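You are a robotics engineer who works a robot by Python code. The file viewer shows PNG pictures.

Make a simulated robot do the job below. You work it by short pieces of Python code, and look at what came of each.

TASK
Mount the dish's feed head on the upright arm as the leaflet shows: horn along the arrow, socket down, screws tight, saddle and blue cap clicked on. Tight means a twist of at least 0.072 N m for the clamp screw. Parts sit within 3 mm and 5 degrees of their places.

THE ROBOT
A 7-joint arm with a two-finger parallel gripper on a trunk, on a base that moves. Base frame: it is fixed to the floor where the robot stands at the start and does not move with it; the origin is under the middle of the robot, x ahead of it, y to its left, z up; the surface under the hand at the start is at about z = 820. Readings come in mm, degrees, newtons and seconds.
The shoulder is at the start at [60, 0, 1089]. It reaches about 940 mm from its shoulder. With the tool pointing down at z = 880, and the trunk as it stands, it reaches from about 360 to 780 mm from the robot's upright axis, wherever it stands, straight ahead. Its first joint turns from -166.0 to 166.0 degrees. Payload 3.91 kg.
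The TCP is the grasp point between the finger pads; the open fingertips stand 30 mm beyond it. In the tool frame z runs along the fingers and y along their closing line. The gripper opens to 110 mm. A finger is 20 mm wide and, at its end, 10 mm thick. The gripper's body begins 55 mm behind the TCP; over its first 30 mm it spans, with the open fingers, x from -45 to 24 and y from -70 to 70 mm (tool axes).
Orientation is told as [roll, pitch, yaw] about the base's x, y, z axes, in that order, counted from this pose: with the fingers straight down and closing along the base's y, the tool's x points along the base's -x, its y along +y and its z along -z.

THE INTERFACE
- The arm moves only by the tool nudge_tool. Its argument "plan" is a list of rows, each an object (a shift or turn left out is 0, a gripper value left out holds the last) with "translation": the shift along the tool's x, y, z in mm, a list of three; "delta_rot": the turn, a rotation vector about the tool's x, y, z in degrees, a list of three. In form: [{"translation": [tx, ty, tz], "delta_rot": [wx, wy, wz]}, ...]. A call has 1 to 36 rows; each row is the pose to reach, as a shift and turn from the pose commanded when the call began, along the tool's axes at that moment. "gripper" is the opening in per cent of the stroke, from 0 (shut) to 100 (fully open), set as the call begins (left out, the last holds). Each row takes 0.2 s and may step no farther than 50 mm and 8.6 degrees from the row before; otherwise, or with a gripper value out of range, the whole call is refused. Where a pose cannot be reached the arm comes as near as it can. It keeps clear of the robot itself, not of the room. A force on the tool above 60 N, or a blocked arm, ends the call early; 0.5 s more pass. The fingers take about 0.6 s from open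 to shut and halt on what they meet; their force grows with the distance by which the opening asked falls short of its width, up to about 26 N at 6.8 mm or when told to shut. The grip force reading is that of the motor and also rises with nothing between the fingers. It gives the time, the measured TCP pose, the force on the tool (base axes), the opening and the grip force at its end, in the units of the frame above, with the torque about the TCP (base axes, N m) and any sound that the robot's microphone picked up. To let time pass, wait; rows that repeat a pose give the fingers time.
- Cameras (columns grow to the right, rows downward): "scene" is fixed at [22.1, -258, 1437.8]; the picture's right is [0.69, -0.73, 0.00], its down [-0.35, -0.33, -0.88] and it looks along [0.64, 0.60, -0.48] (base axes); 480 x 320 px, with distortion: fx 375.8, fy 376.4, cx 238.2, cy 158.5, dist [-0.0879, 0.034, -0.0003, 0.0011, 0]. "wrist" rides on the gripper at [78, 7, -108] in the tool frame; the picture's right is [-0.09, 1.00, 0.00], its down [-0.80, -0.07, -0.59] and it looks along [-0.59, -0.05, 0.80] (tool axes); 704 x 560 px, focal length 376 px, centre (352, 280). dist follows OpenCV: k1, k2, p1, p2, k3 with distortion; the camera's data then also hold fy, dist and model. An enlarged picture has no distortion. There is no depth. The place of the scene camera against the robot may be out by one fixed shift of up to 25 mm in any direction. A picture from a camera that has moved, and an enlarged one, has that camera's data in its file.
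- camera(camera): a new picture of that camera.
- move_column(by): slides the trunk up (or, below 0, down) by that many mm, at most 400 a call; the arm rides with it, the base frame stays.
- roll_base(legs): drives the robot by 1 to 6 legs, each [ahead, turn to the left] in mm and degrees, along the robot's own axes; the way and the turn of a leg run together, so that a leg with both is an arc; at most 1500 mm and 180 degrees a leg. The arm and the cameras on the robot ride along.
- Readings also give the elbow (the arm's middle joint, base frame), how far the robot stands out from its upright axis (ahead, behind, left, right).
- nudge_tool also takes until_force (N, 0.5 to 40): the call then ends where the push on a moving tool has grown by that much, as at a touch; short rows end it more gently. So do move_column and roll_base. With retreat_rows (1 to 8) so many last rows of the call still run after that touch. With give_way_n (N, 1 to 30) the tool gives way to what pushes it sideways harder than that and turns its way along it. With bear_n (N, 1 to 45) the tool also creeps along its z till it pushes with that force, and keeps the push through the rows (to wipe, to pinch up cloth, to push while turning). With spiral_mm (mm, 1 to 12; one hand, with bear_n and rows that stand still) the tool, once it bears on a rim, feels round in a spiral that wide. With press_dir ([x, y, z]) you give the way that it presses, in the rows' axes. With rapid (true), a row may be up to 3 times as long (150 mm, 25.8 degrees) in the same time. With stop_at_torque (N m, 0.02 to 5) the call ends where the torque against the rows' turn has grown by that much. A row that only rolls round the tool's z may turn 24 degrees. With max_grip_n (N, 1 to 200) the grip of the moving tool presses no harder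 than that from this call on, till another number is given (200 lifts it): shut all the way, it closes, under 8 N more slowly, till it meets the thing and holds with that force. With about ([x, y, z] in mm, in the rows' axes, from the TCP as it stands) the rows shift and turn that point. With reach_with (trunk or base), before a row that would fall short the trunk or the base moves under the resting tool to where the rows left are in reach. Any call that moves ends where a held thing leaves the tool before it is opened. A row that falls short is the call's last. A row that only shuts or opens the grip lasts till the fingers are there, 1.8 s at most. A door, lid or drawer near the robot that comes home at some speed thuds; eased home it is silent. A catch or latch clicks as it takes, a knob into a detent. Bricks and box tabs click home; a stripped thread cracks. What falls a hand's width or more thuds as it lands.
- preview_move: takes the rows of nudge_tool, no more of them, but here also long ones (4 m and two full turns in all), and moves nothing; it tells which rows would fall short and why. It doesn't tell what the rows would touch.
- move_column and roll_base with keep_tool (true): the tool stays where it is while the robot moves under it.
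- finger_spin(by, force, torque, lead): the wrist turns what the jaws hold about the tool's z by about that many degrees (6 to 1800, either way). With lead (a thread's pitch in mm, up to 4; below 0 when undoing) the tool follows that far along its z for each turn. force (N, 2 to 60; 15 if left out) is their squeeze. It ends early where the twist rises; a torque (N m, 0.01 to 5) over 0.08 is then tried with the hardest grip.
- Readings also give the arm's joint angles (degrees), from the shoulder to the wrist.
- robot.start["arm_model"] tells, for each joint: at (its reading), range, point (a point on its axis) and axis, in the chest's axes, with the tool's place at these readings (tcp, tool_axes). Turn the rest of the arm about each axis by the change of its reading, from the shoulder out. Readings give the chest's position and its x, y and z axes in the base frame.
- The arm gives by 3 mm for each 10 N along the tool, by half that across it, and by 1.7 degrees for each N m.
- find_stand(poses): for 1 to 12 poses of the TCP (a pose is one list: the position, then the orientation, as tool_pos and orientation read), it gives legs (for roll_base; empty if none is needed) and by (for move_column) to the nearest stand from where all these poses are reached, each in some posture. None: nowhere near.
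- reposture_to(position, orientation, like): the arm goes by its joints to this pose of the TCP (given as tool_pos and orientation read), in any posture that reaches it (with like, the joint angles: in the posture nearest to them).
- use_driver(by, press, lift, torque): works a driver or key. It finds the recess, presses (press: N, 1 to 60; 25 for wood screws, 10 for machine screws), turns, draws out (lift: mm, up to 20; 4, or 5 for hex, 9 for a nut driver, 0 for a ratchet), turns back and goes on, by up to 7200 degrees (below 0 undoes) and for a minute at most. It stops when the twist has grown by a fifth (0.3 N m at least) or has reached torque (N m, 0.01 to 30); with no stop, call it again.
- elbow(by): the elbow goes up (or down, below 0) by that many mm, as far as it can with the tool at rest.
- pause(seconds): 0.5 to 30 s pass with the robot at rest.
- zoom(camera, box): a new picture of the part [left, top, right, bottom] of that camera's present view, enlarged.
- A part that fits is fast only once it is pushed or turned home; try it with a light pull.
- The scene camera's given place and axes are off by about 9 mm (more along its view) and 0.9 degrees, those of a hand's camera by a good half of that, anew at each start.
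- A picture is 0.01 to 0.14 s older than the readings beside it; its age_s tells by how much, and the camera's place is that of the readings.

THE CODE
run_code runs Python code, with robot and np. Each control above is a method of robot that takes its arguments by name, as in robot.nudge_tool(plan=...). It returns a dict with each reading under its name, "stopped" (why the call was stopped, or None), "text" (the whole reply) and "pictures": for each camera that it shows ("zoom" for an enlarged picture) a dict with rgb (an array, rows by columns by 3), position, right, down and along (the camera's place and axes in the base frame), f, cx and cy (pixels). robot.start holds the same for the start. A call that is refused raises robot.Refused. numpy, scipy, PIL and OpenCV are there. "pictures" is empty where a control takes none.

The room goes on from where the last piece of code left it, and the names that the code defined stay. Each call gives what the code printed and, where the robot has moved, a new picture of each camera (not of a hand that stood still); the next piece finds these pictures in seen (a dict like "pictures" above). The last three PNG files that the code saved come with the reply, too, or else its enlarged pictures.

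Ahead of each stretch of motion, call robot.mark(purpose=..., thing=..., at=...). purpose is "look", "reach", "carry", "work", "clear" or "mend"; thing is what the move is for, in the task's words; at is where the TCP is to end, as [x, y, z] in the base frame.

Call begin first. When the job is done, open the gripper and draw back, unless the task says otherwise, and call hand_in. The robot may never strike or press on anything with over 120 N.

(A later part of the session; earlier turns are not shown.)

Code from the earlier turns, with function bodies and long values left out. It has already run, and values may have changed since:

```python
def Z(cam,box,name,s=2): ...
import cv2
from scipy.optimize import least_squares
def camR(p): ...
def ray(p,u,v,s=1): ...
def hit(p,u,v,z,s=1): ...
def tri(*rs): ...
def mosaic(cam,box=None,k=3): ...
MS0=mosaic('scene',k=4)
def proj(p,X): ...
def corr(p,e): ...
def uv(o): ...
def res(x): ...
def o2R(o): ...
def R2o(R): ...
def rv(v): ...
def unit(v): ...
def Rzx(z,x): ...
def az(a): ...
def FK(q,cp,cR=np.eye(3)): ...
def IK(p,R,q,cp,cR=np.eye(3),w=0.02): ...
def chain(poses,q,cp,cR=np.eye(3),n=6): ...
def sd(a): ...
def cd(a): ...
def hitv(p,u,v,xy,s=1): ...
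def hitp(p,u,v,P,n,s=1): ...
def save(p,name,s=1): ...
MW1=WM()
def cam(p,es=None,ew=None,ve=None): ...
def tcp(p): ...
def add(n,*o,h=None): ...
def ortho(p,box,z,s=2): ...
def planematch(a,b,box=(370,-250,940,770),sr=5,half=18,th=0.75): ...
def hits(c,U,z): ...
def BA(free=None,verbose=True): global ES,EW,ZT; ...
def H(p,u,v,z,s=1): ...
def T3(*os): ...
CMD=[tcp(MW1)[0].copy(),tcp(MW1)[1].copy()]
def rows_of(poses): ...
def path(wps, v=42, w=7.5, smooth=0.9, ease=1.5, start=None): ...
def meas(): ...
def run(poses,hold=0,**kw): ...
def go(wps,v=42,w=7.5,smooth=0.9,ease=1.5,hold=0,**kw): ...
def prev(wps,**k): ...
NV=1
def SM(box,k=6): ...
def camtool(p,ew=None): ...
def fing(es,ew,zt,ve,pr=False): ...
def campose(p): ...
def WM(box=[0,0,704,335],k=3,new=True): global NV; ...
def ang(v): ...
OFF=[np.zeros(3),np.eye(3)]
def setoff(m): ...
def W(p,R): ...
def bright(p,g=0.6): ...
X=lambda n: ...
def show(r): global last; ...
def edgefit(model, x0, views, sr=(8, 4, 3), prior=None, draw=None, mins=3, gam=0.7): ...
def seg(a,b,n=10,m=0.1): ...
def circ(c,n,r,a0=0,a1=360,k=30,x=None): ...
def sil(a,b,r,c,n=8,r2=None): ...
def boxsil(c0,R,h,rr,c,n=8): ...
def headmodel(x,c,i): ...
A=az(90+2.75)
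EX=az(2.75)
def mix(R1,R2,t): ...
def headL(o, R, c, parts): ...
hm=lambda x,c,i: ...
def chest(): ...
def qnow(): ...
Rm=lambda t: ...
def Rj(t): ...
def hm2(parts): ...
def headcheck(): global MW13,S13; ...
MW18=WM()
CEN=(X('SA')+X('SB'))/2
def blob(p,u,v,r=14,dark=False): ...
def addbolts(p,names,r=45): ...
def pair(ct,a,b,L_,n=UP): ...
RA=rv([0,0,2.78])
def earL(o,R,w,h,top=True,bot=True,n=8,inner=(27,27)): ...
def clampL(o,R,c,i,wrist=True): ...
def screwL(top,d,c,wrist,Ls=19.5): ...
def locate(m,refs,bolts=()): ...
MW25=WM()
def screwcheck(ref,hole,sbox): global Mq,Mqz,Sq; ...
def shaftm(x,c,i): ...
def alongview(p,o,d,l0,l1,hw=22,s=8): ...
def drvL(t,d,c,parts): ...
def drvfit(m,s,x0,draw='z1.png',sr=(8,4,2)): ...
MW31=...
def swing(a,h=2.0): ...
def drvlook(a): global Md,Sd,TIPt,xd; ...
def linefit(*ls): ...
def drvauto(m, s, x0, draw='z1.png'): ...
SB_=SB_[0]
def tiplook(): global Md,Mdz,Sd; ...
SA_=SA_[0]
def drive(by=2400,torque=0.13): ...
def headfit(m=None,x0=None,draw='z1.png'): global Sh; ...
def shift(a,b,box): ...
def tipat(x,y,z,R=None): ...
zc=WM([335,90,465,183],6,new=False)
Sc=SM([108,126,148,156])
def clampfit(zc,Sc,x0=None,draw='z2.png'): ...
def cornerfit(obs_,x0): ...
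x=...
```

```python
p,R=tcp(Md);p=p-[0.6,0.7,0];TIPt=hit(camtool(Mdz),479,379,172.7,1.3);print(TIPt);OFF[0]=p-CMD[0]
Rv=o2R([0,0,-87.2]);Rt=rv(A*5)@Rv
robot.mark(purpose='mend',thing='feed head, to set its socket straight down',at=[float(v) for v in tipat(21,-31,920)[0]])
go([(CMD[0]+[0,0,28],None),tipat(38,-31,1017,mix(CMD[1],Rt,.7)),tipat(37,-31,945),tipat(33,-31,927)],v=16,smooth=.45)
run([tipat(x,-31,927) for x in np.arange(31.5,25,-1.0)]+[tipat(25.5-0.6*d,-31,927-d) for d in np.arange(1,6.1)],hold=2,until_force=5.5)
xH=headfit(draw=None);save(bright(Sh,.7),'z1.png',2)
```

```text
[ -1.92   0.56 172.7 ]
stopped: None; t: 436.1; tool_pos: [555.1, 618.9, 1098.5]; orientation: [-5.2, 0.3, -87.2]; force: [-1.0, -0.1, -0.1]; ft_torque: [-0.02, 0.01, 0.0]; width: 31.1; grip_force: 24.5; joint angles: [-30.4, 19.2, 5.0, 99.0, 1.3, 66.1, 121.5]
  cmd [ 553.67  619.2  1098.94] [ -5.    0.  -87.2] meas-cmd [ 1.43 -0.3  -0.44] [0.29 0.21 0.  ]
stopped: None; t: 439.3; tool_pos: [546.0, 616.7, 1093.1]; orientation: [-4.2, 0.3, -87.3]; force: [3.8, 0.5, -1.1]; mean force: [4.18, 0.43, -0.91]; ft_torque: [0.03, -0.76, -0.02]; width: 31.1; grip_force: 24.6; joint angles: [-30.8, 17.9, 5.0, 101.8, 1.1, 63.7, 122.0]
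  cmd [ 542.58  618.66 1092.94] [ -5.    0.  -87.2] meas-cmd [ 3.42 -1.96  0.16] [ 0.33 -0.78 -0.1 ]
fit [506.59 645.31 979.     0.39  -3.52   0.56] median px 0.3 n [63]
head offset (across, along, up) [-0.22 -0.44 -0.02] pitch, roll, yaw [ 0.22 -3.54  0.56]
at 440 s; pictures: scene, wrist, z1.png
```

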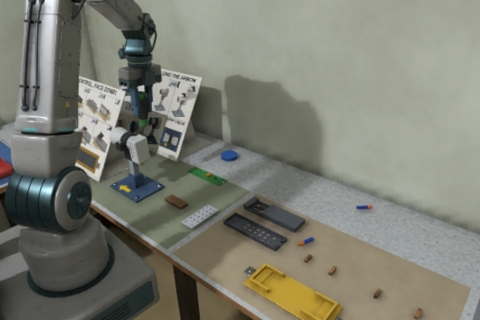

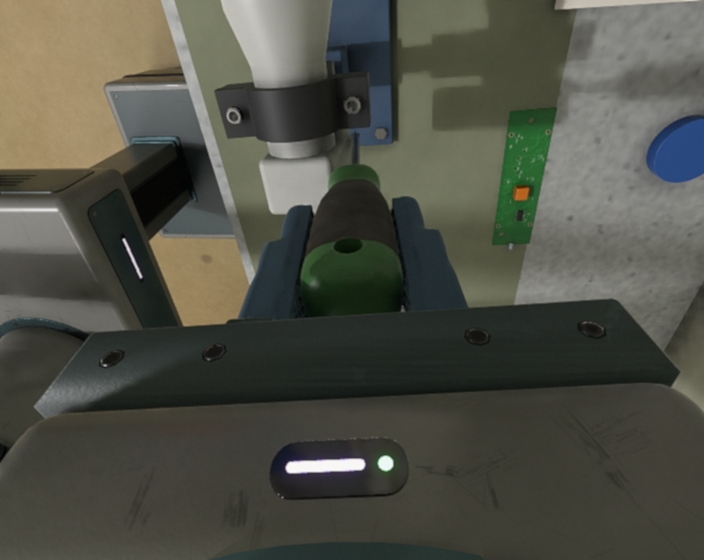

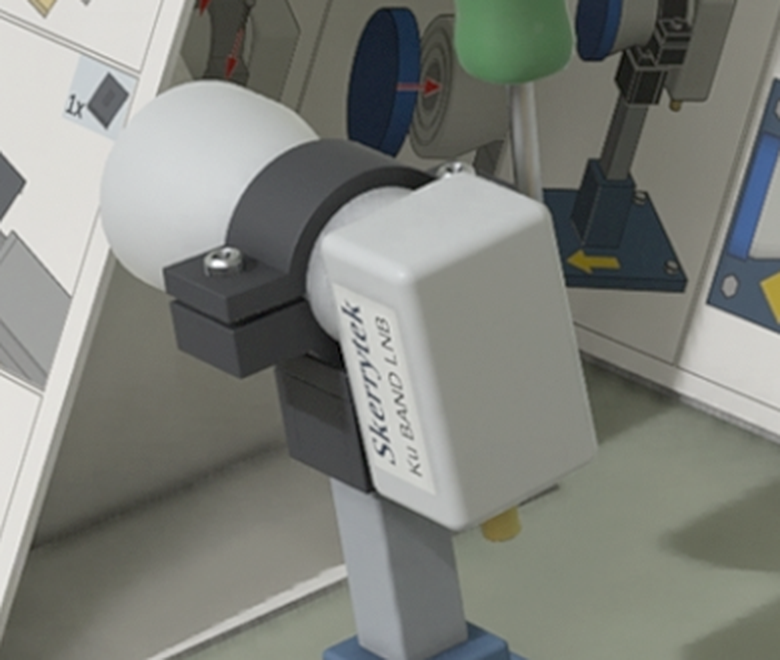

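```python
run([tipat(21.9-0.33*d,-31,921-0.8*d) for d in np.arange(1,6.1)],hold=3,until_force=2.5)
xH=headfit(draw=None);save(bright(Sh,.7),'z1.png',1.5)
```

```text
stopped: stopped in row 4: the force on the tool changed by as much as was asked; the commanded pose now lies on the row's line, as far along as the tool got; t: 443.3; tool_pos: [544.8, 615.5, 1092.1]; orientation: [-4.3, 0.5, -87.3]; force: [1.6, -0.4, -0.7]; ft_torque: [0.03, -0.35, -0.02]; width: 31.1; grip_force: 25.0; joint angles: [-30.7, 17.9, 5.0, 102.2, 1.2, 63.4, 121.9]
  cmd [ 544.8  615.5 1092.1] [ -4.3   0.5 -87.3] meas-cmd [0. 0. 0.] [0. 0. 0.]
fit [506.61 645.01 979.01   0.33  -3.46   0.49] median px 0.28 n [64]
head offset (across, along, up) [-0.22 -0.75 -0.  ] pitch, roll, yaw [ 0.16 -3.48  0.49]
at 444 s; pictures: scene, wrist, z1.png
```

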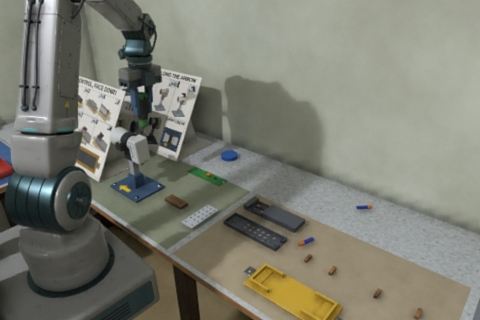

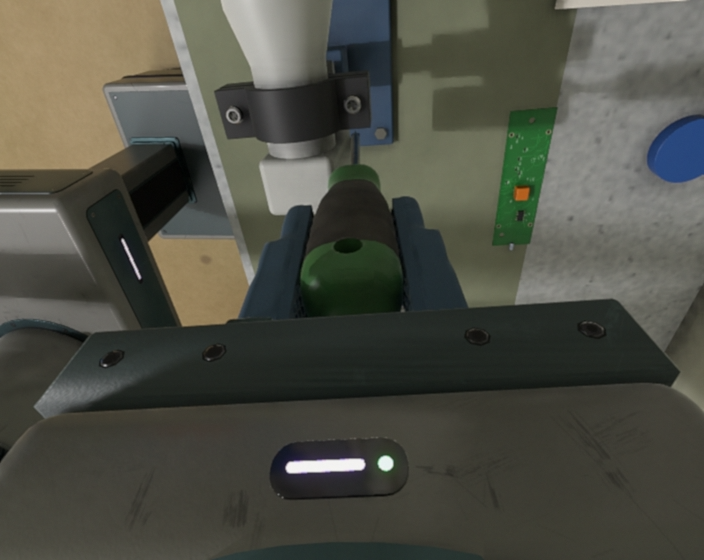

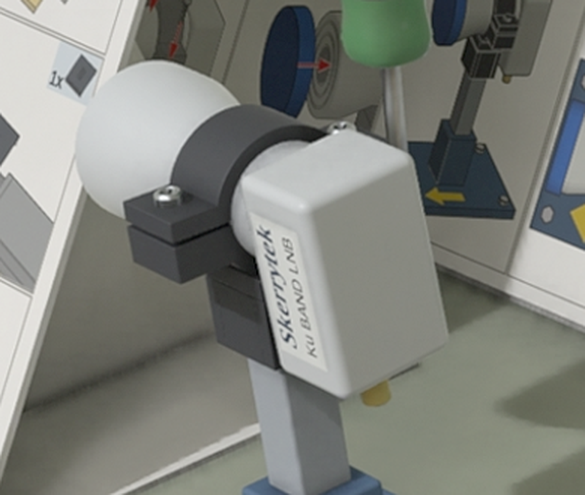

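```python
CMD[0],CMD[1]=tipat(21.9-0.33*3,-31,921-0.8*2);CMD[0]=CMD[0]+[2,0,0]
z=WM([293,85,410,178],6);save(bright(z,.7),'z2.png',1.3)
robot.mark(purpose='mend',thing='near clamp screw, to slacken it',at=[474,645,1168])
SA2=np.r_[SA_[:2],990.2]
go([tipat(34,-31,922),tipat(38,-31,1017,Rv),W(SA2+[0,0,27]-Rv@TIPt,Rv),W(SA2+[0,0,7]-Rv@TIPt,Rv)],v=16,smooth=.45,hold=1)
tiplook()
```

```text
stopped: None; t: 449.6; tool_pos: [473.8, 645.8, 1171.1]; orientation: [-0.5, -0.1, -87.2]; force: [-1.0, -0.2, -0.1]; ft_torque: [0.0, 0.0, -0.01]; width: 31.1; grip_force: 25.0; joint angles: [-37.4, 7.5, 8.3, 102.7, -0.9, 70.4, 132.8]
  cmd [ 471.49  646.43 1169.75] [  0.    0.  -87.2] meas-cmd [ 2.31 -0.63  1.35] [-0.12  0.49 -0.  ]
tcp [ 474.56  646.65 1170.32] [ -0.51  -0.19 -87.28] tip [473.69 644.11 997.63]
at 450 s; pictures: scene, wrist, z2.png, z1.png, s.png
```

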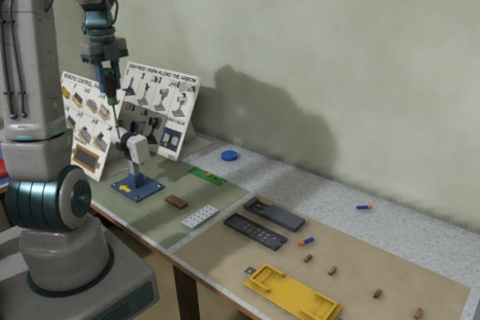

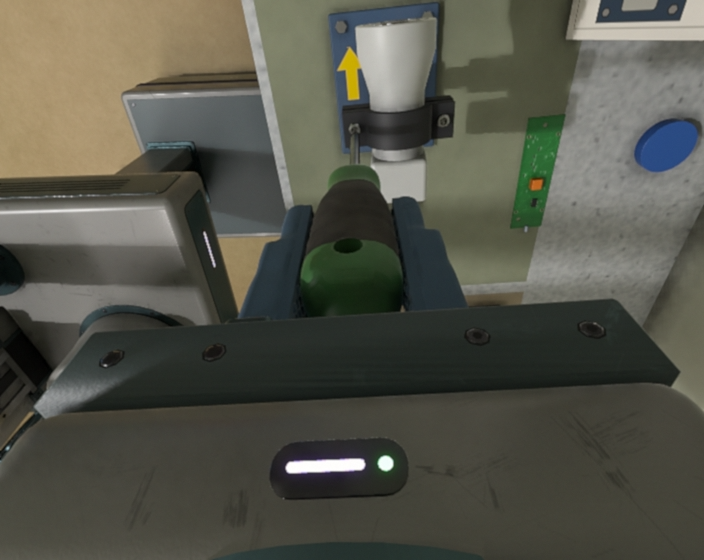

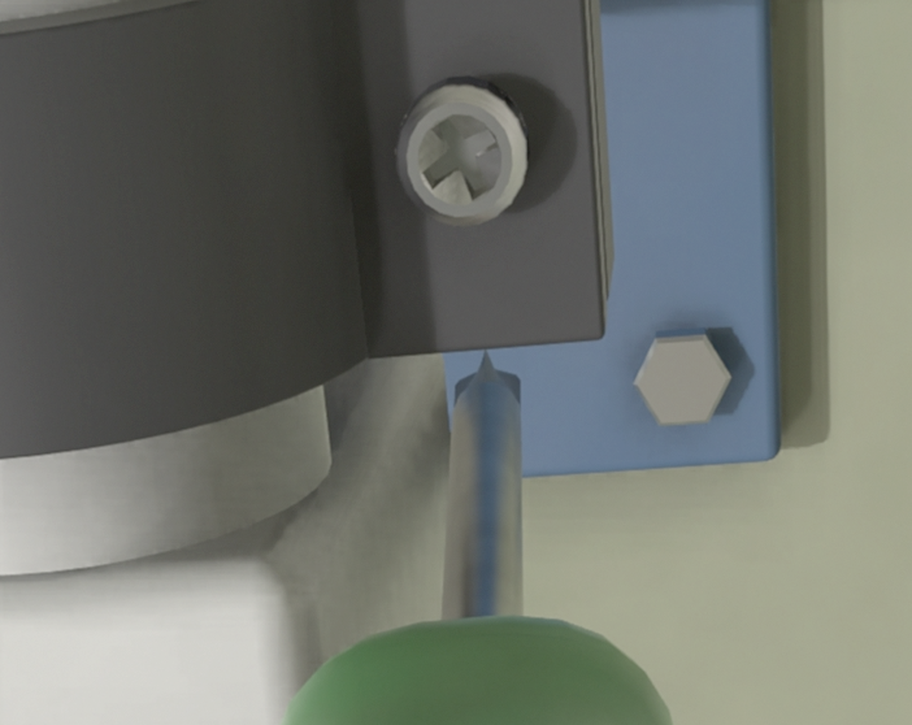

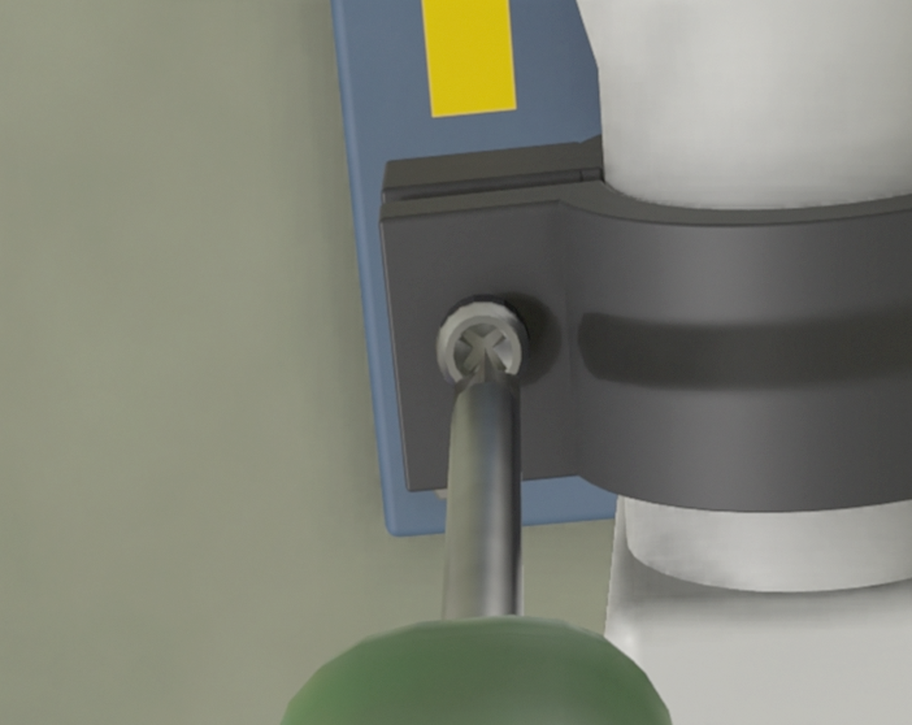

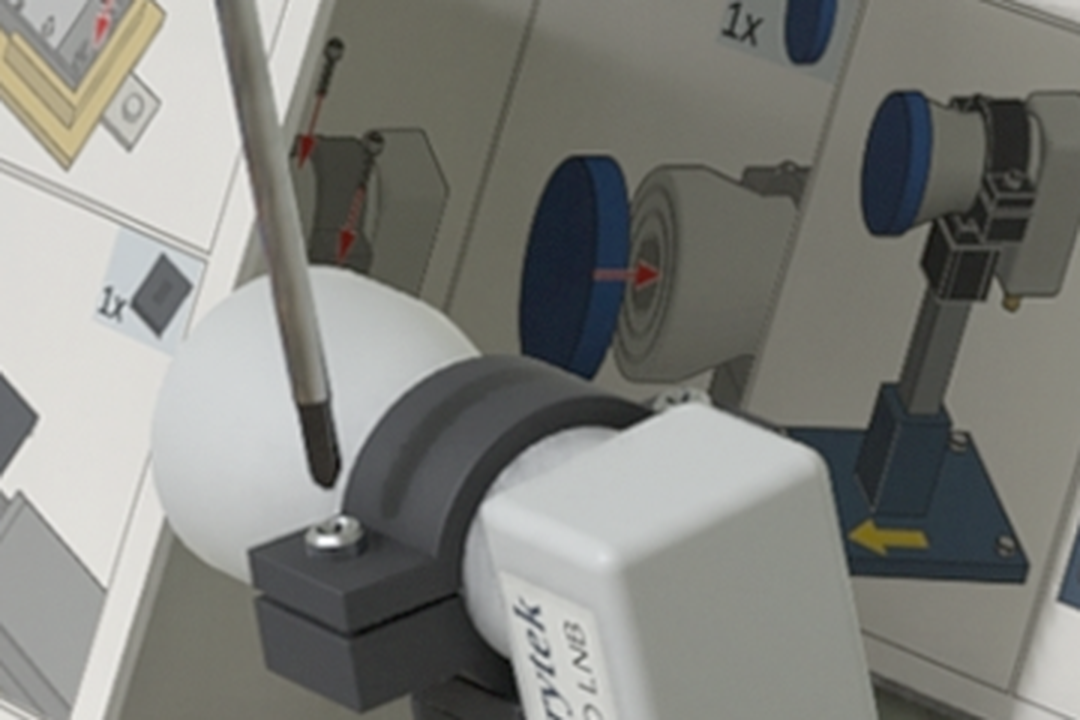

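```python
def topview(p_,P,hw=8,s=18):
    c=cam(p_);a,b=np.meshgrid(np.arange(-hw,hw,1/s),np.arange(-hw,hw,1/s))
    U=proj(c,P+a.reshape(-1,1)*EX-b.reshape(-1,1)*A).astype(np.float32).reshape(*a.shape,2);im=cv2.remap(p_['rgb'],U[...,0],U[...,1],cv2.INTER_CUBIC).astype(float)
    return np.clip(255*((im-np.percentile(im,1))/(np.percentile(im,99.5)-np.percentile(im,1)+1e-6)).clip(0,1)**.8,0,255).astype(np.uint8)
PA,PB=np.r_[SA_[:2],990.3],np.r_[SB_[:2],989.4]
HIST=[zc]
def screws(n=4,box=[230,20,480,206]):
    z=WM(box,6,new=False);HIST.append(z)
    save(np.concatenate([np.concatenate([topview(h,P) for h in HIST[-n:]],1) for P in(PA,PB)]),'z2.png');return z
zc2=screws();Sc2=SM([108,126,148,156]);save(np.concatenate([bright(Sc,.6),bright(Sc2,.6)],1),'s.png',3.5)
```

```text
at 450 s; pictures: z2.png, s.png
```

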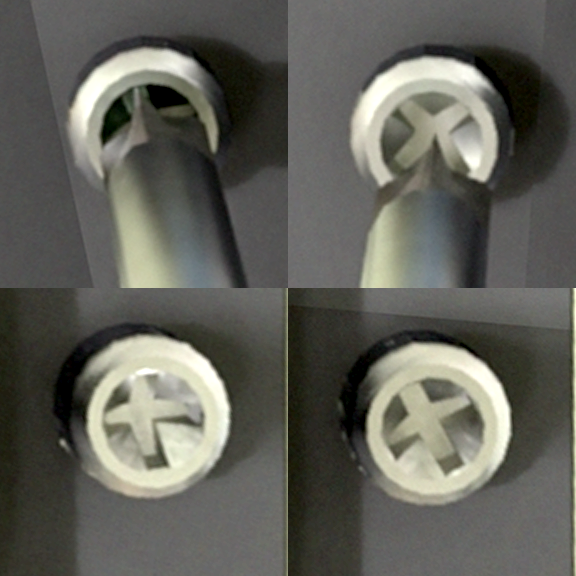

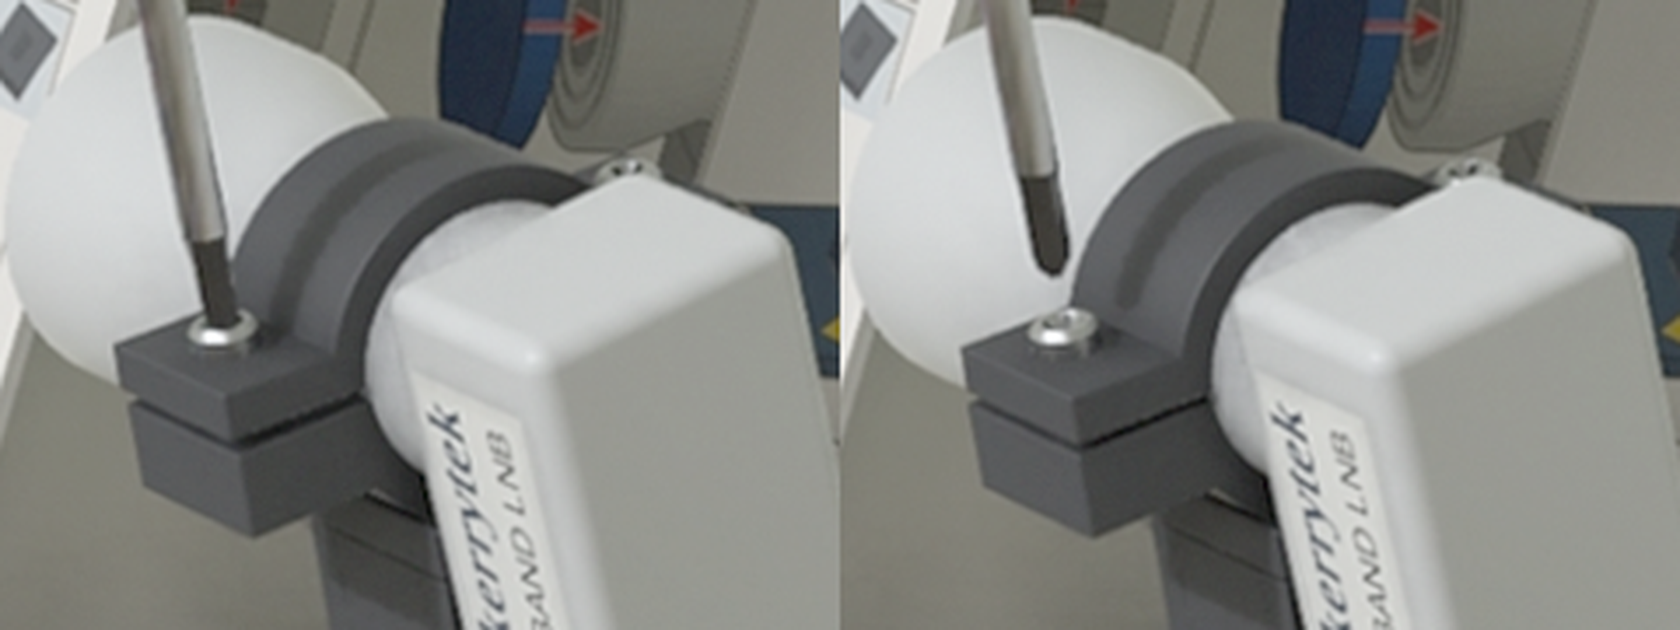

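```python
show(robot.pause(seconds=10));zc3=screws();xH=headfit(Md,draw=None)
```

```text
stopped: None; t: 459.6; tool_pos: [473.9, 645.6, 1171.2]; orientation: [-0.5, -0.1, -87.3]; force: [0.3, -0.1, -0.9]; mean force: [-0.04, 0.01, -0.85]; ft_torque: [0.01, 0.02, 0.03]; width: 31.1; grip_force: 25.1; joint angles: [-37.4, 7.5, 8.3, 102.7, -0.9, 70.4, 132.8]
fit [506.79 645.51 978.67  -0.01  -4.2    0.03] median px 0.36 n [65, 64]
head offset (across, along, up) [-0.02 -0.25 -0.35] pitch, roll, yaw [-0.21 -4.2   0.03]
at 460 s; pictures: scene, wrist, z2.png
```

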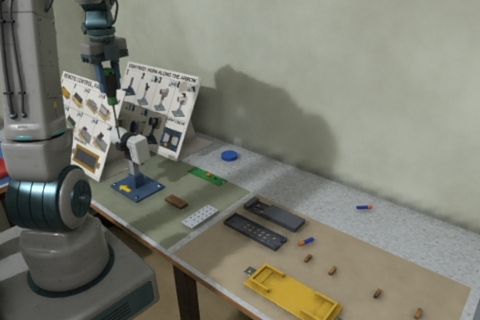

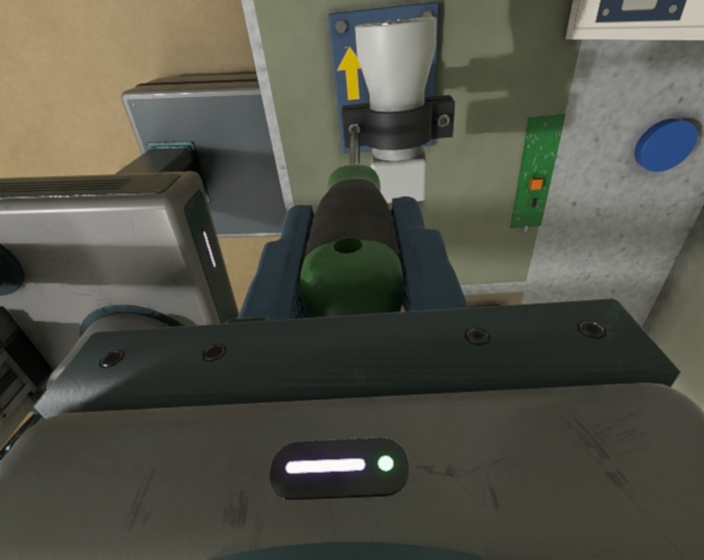

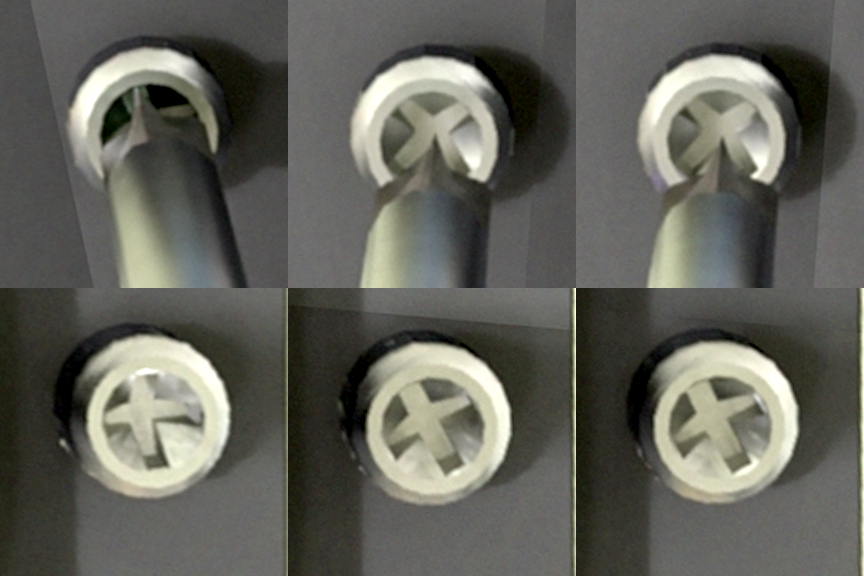

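```python
r=robot.use_driver(by=-450,press=10,lift=4);show(r);CMD[0],CMD[1]=meas()
tiplook();xH=headfit(Md,draw=None)
```

```text
stopped: None; t: 509.6; tool_pos: [472.0, 643.9, 1165.1]; orientation: [-0.2, 0.5, 87.7]; force: [0.3, -0.4, -0.9]; ft_torque: [0.02, -0.02, -0.01]; width: 31.1; grip_force: 24.5; joint angles: [-21.3, 8.0, 26.5, 103.9, -4.4, 69.1, -39.0]; turned: -449.0
tcp [ 475.4   644.36 1165.33] [-0.01  0.41 87.67] tip [474.91 645.04 992.62]
fit [507.07 645.05 978.84   0.16  -4.26   0.11] median px 0.27 n [64, 49]
head offset (across, along, up) [ 0.24 -0.73 -0.18] pitch, roll, yaw [-0.05 -4.26  0.11]
at 510 s; pictures: scene, wrist, z1.png, s.png
```

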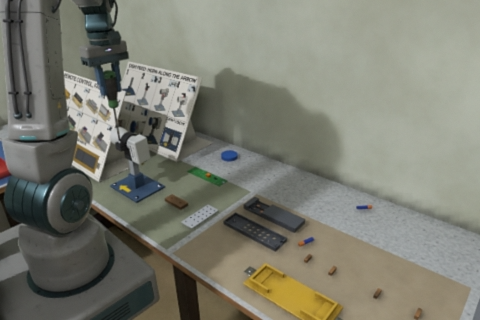

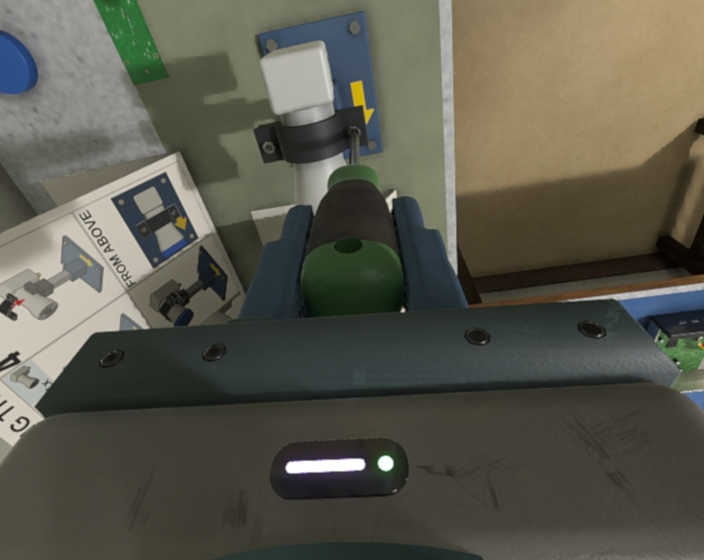

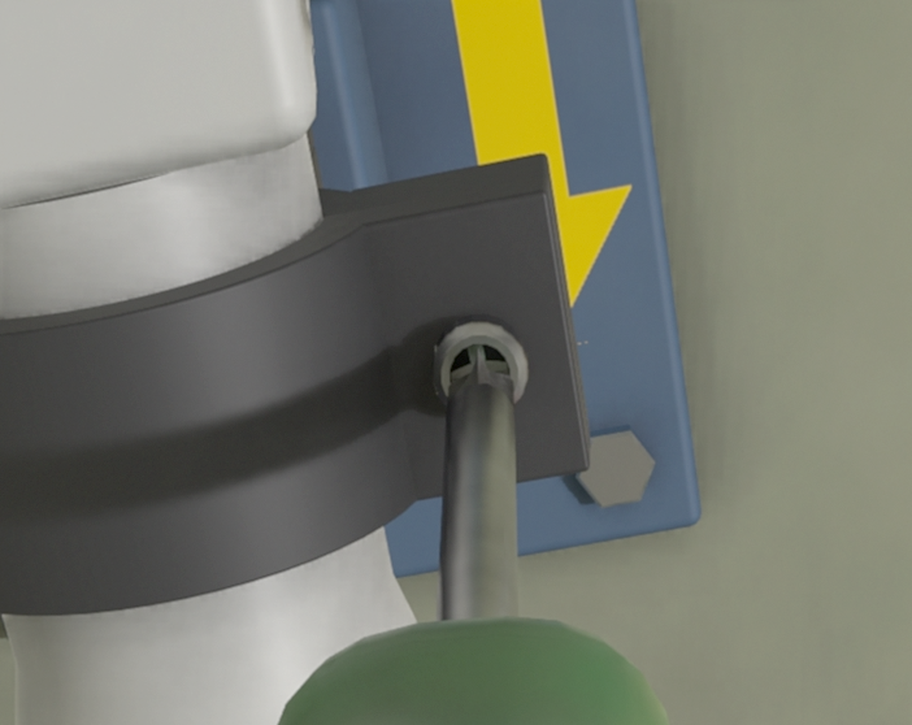

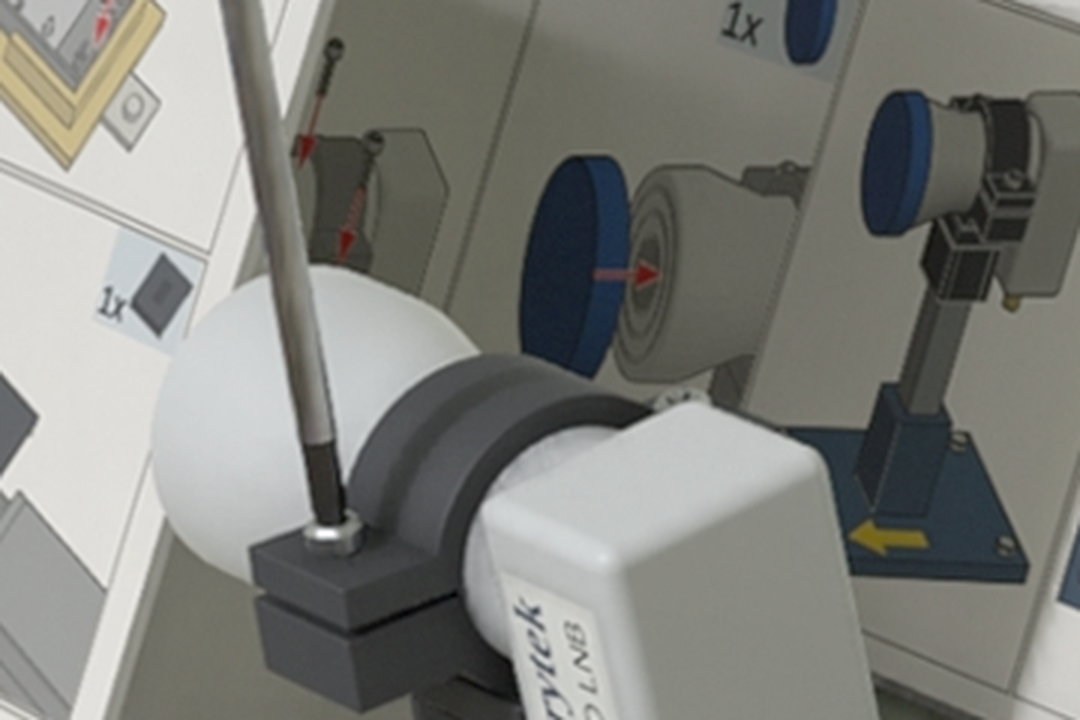

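```python
p,R=tcp(Md);TIPt=hit(camtool(Mdz),481,380,172.7,1.3);p=np.r_[SA_[:2],990.2]-R@TIPt;print(TIPt,p);OFF[0]=p-CMD[0]
Rv=o2R([0,0,92.8]);Rt=rv(A*5)@Rv
robot.mark(purpose='mend',thing='feed head, to set its socket straight down',at=[float(v) for v in tipat(21,-30,920)[0]])
go([(CMD[0]+[0,0,28],None),tipat(38,-30,1017,mix(CMD[1],Rt,.7)),tipat(37,-30,945),tipat(33,-30,927)],v=16,smooth=.45)
run([tipat(x,-30,927) for x in np.arange(31.5,27,-1.0)]+[tipat(27.5-0.75*d,-30,927-0.8*d) for d in np.arange(1,7.1)],hold=2,until_force=6.5)
def rollcheck():
    global Md,xH
    Md=WM()
    for r_ in(MW31,MW1,MW25,MS0,MW18): planematch(r_,Md)
    addbolts(Md,[10,11],r=32);BA(free=[NV],verbose=False);xH=headfit(Md)
rollcheck()
```

```text
[ -2.02   0.74 172.7 ] [ 474.77  643.53 1162.91]
stopped: None; t: 513.0; tool_pos: [554.1, 615.9, 1098.8]; orientation: [4.7, 0.1, 92.6]; force: [-0.1, 0.3, -0.8]; ft_torque: [0.01, 0.0, 0.03]; width: 31.1; grip_force: 24.7; joint angles: [-16.0, 20.0, 23.2, 99.7, -5.6, 65.9, -52.2]
  cmd [ 554.29  616.48 1101.17] [ 5.  -0.  92.8] meas-cmd [-0.19 -0.58 -2.37] [-0.09 -0.3  -0.2 ]
stopped: None; t: 515.9; tool_pos: [544.9, 617.0, 1094.4]; orientation: [4.7, 0.1, 92.6]; force: [1.8, 0.2, -1.6]; mean force: [2.12, -0.01, -0.17]; ft_torque: [0.02, -0.3, -0.03]; width: 31.1; grip_force: 25.0; joint angles: [-16.1, 19.3, 23.4, 101.6, -5.4, 64.6, -51.9]
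  cmd [ 543.55  615.97 1095.57] [ 5.  -0.  92.8] meas-cmd [ 1.35  1.03 -1.17] [-0.09 -0.3  -0.2 ]
fit [507.46 645.13 978.51  -0.29   1.05  -0.27] median px 0.27 n [66, 49]
head offset (across, along, up) [ 0.64 -0.67 -0.51] pitch, roll, yaw [-0.24  1.06 -0.27]
at 516 s; pictures: scene, wrist, z1.png
```

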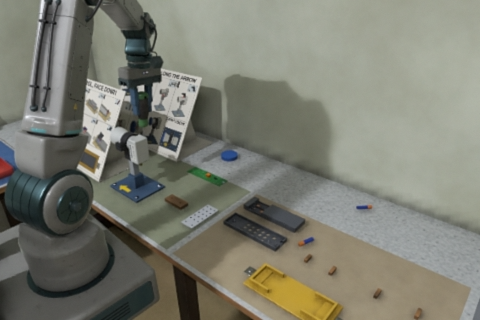

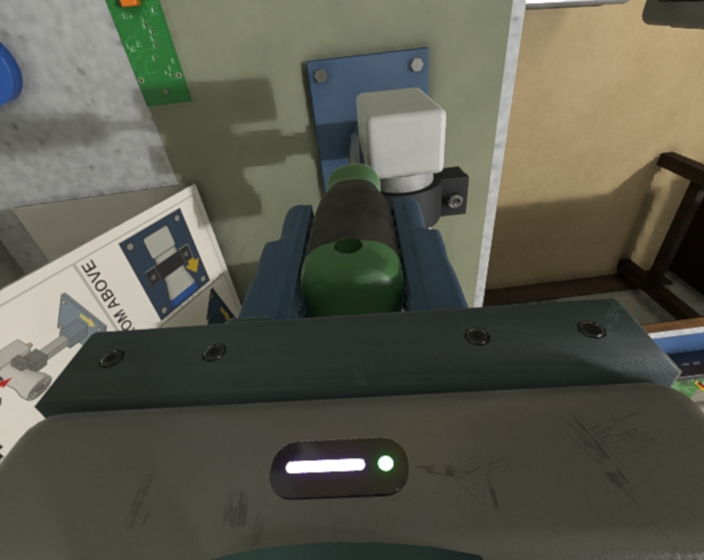

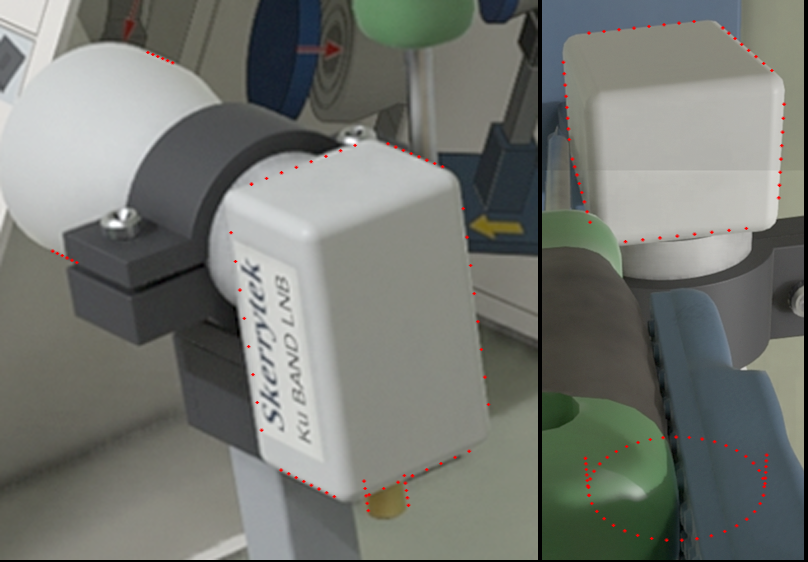

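```python
robot.mark(purpose='carry',thing='screwdriver to the near clamp screw',at=[474,644,1170])
SA2=np.r_[SA_[:2],991.4]
go([tipat(34,-30,922),tipat(38,-30,1017,Rv),W(SA2+[0,0,27]-Rv@TIPt,Rv),W(SA2+[0,0,7]-Rv@TIPt,Rv)],v=16,smooth=.45,hold=1)
tiplook()
```

```text
stopped: None; t: 519.3; tool_pos: [472.7, 643.4, 1171.9]; orientation: [0.0, 0.2, 92.7]; force: [0.1, -0.1, -0.8]; ft_torque: [0.01, -0.01, 0.04]; width: 31.1; grip_force: 24.9; joint angles: [-20.3, 7.6, 27.0, 103.1, -3.6, 70.4, -44.6]
  cmd [ 472.17  642.72 1173.29] [ 0.   0.  92.8] meas-cmd [ 0.53  0.68 -1.39] [-0.2  -0.01 -0.1 ]
tcp [ 474.18  643.42 1172.69] [ 0.2   0.16 92.6 ] tip [472.78 644.88 999.99]
at 519 s; pictures: scene, wrist, z1.png, s.png
```

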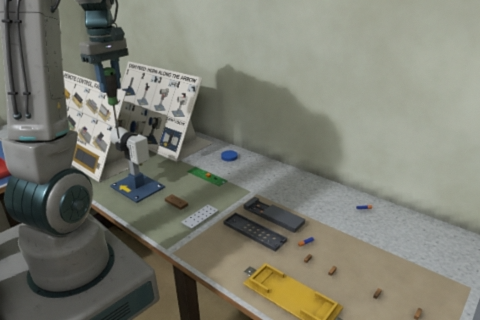

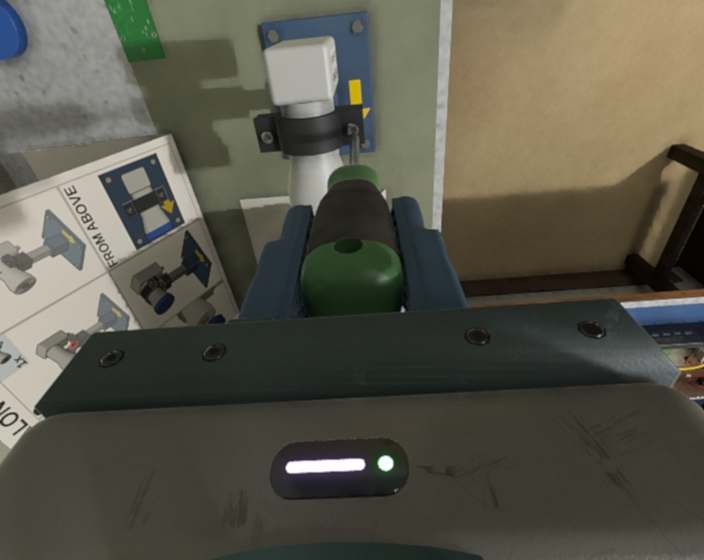

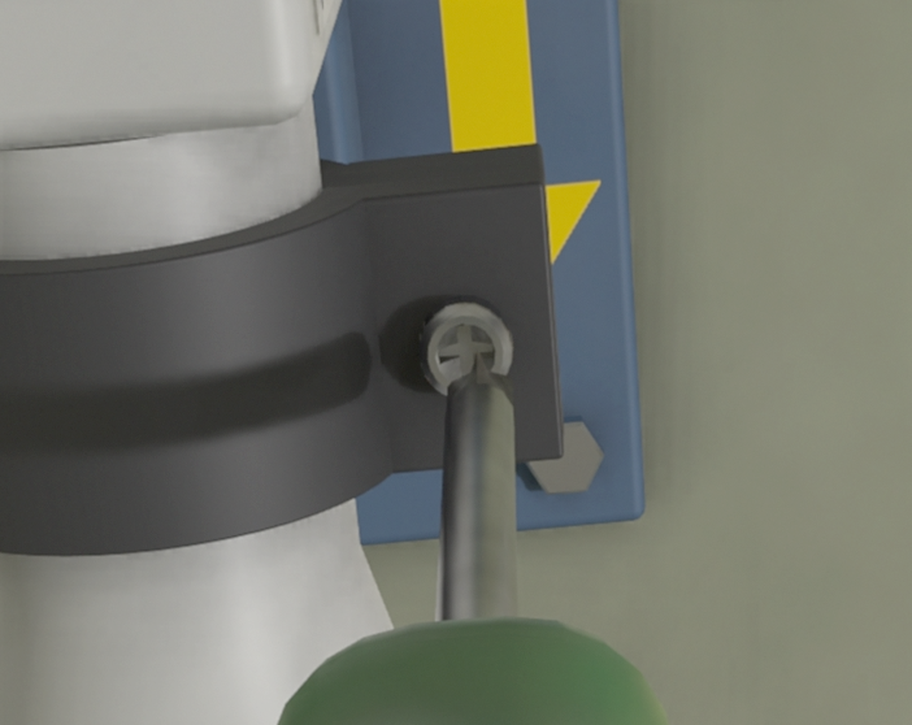

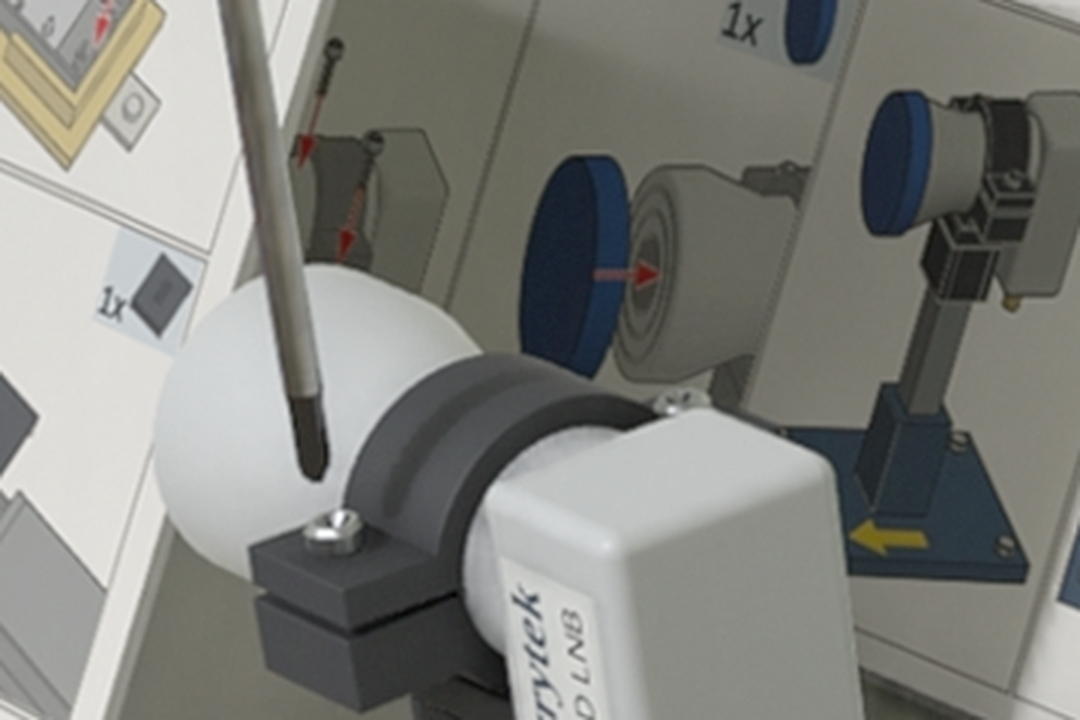

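```python
robot.mark(purpose='work',thing='near clamp screw',at=[474,644,1160])
run([(CMD[0]+[1.3,0,-1.2],CMD[1])])
r=drive(by=1600);tiplook();xH=headfit(Md,draw=None)
```

```text
stopped: None; t: 519.9; tool_pos: [474.2, 643.5, 1169.8]; orientation: [0.1, 0.2, 92.7]; force: [-0.3, -0.4, -1.5]; ft_torque: [0.01, 0.02, -0.04]; width: 31.1; grip_force: 24.4; joint angles: [-20.3, 7.8, 27.0, 103.0, -3.7, 70.2, -44.6]
  cmd [ 473.47  642.72 1172.09] [ 0.   0.  92.8] meas-cmd [ 0.73  0.78 -2.29] [-0.2   0.09 -0.1 ]
stopped: None; t: 567.4; tool_pos: [473.9, 645.1, 1167.2]; orientation: [-0.6, 0.4, -85.6]; force: [0.6, 0.6, -0.9]; ft_torque: [0.01, 0.04, -0.06]; width: 31.1; grip_force: 24.6; joint angles: [-35.0, 7.4, 10.5, 103.5, -0.7, 69.4, 131.0]; turned: 473.0
tcp [ 475.27  645.42 1165.98] [ -0.6    0.32 -85.69] tip [474.29 644.29 993.27]
fit [506.61 643.68 979.08  -0.38  -1.18  -0.39] median px 0.32 n [66, 49]
head offset (across, along, up) [-0.28 -2.07  0.06] pitch, roll, yaw [-0.43 -1.16 -0.39]
at 567 s; pictures: scene, wrist, z1.png, s.png
```

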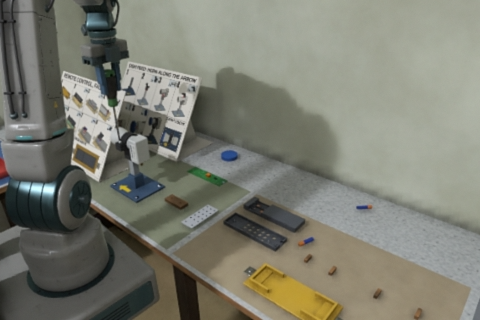

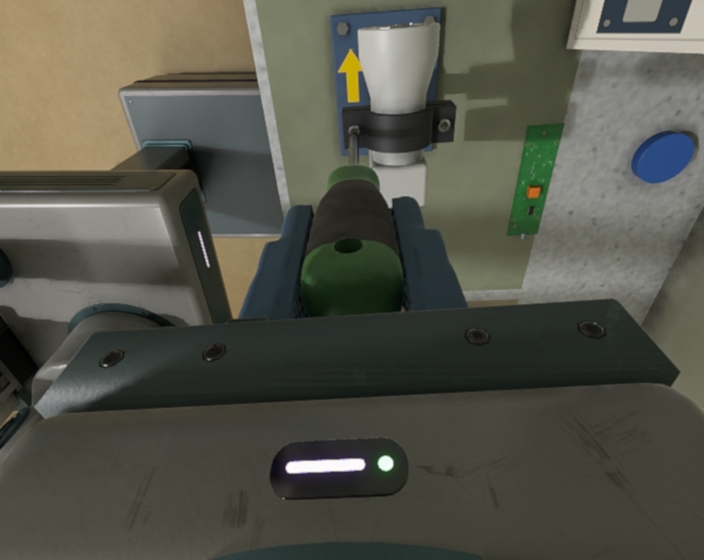

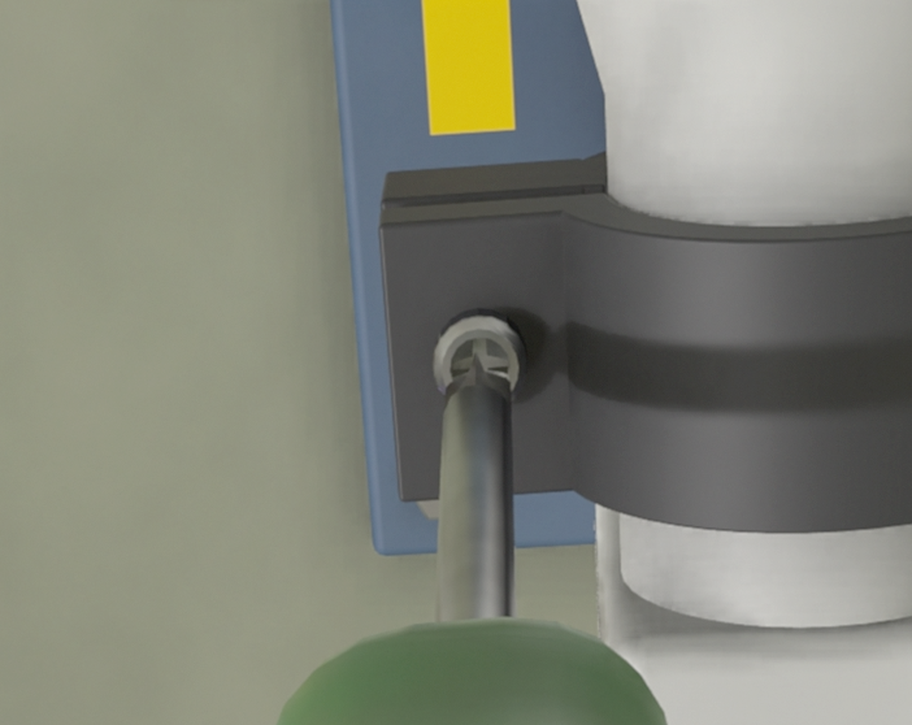

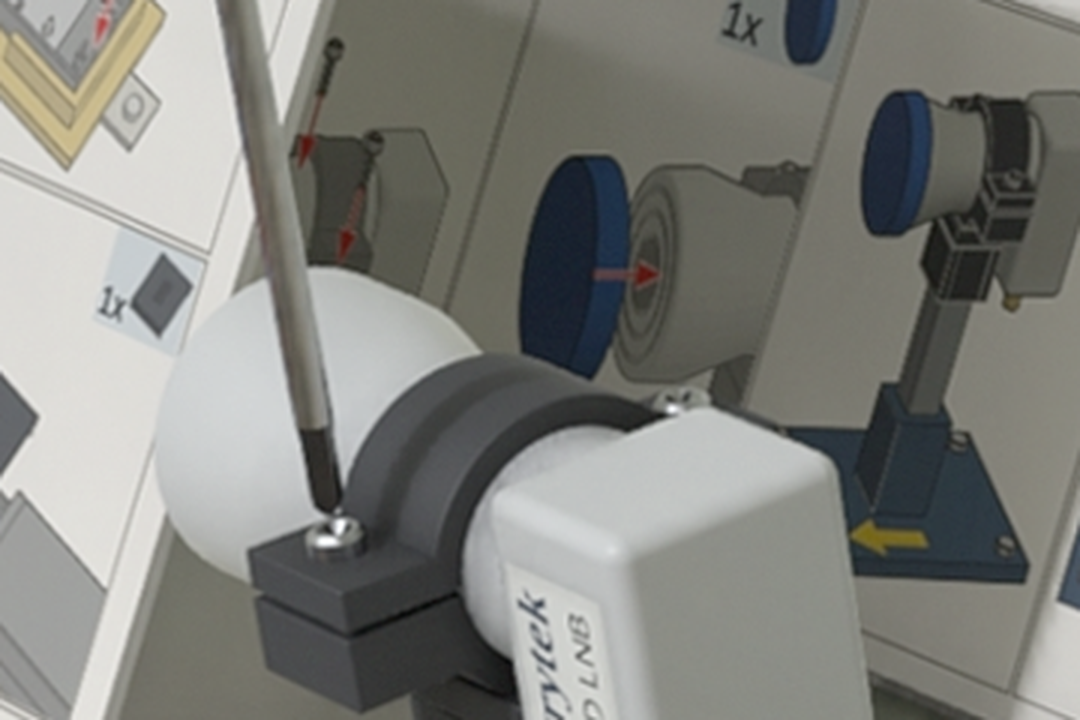

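```python
import inspect
tiplook()
r=headfit(Md,True)
print(r)
```

```text
tcp [ 475.19  645.4  1166.03] [ -0.59   0.33 -85.69] tip [474.22 644.29 993.32]
fit [506.55 643.66 979.12  -0.36  -1.13  -0.39] median px 0.36 n [65, 49]
head offset (across, along, up) [-0.34 -2.09  0.1 ] pitch, roll, yaw [-0.41 -1.11 -0.39]
[506.55 643.66 979.12  -0.36  -1.13  -0.39]
at 567 s; pictures: s.png, z1.png
```

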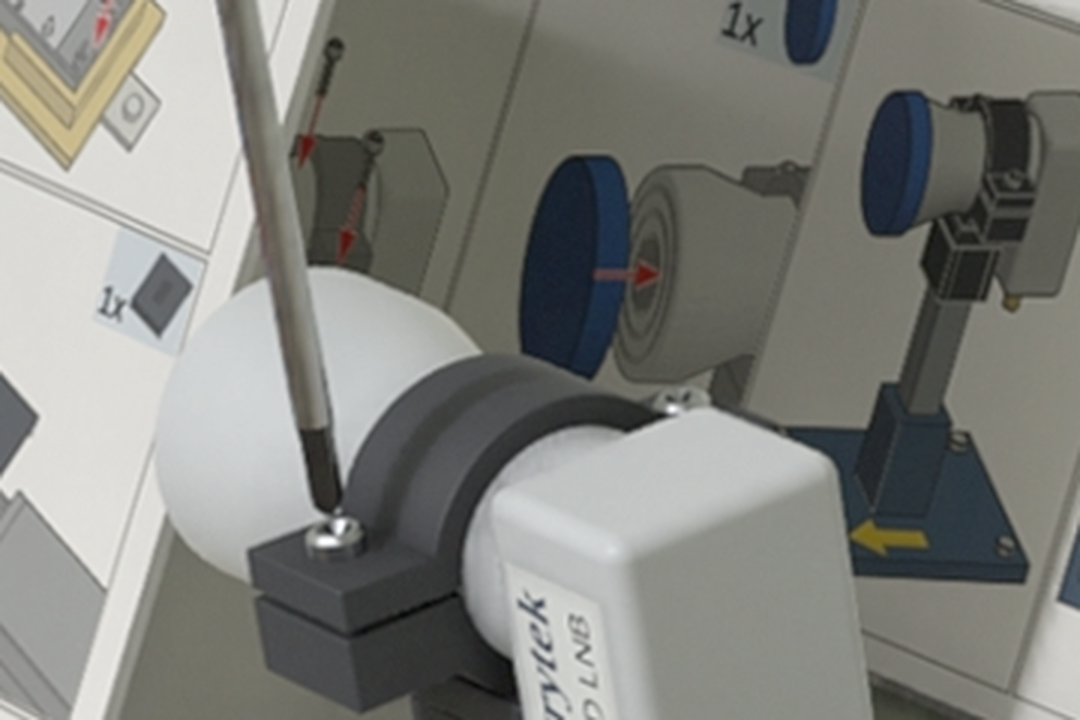

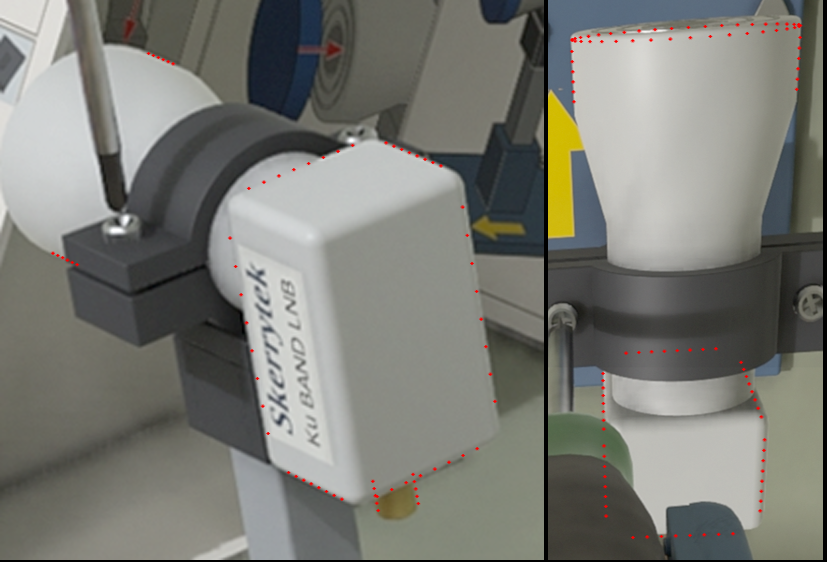

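```python
s=robot.camera(camera='scene')['pictures']['scene'];save(s,'a.png',2)
Sg=SM([50,0,170,110]);save(bright(Sg,.7),'b.png',1.4)
Sb=SM([100,110,220,240]);save(bright(Sb,.7),'c.png',1.3)
```

```text
at 567 s; pictures: a.png, b.png, c.png
```

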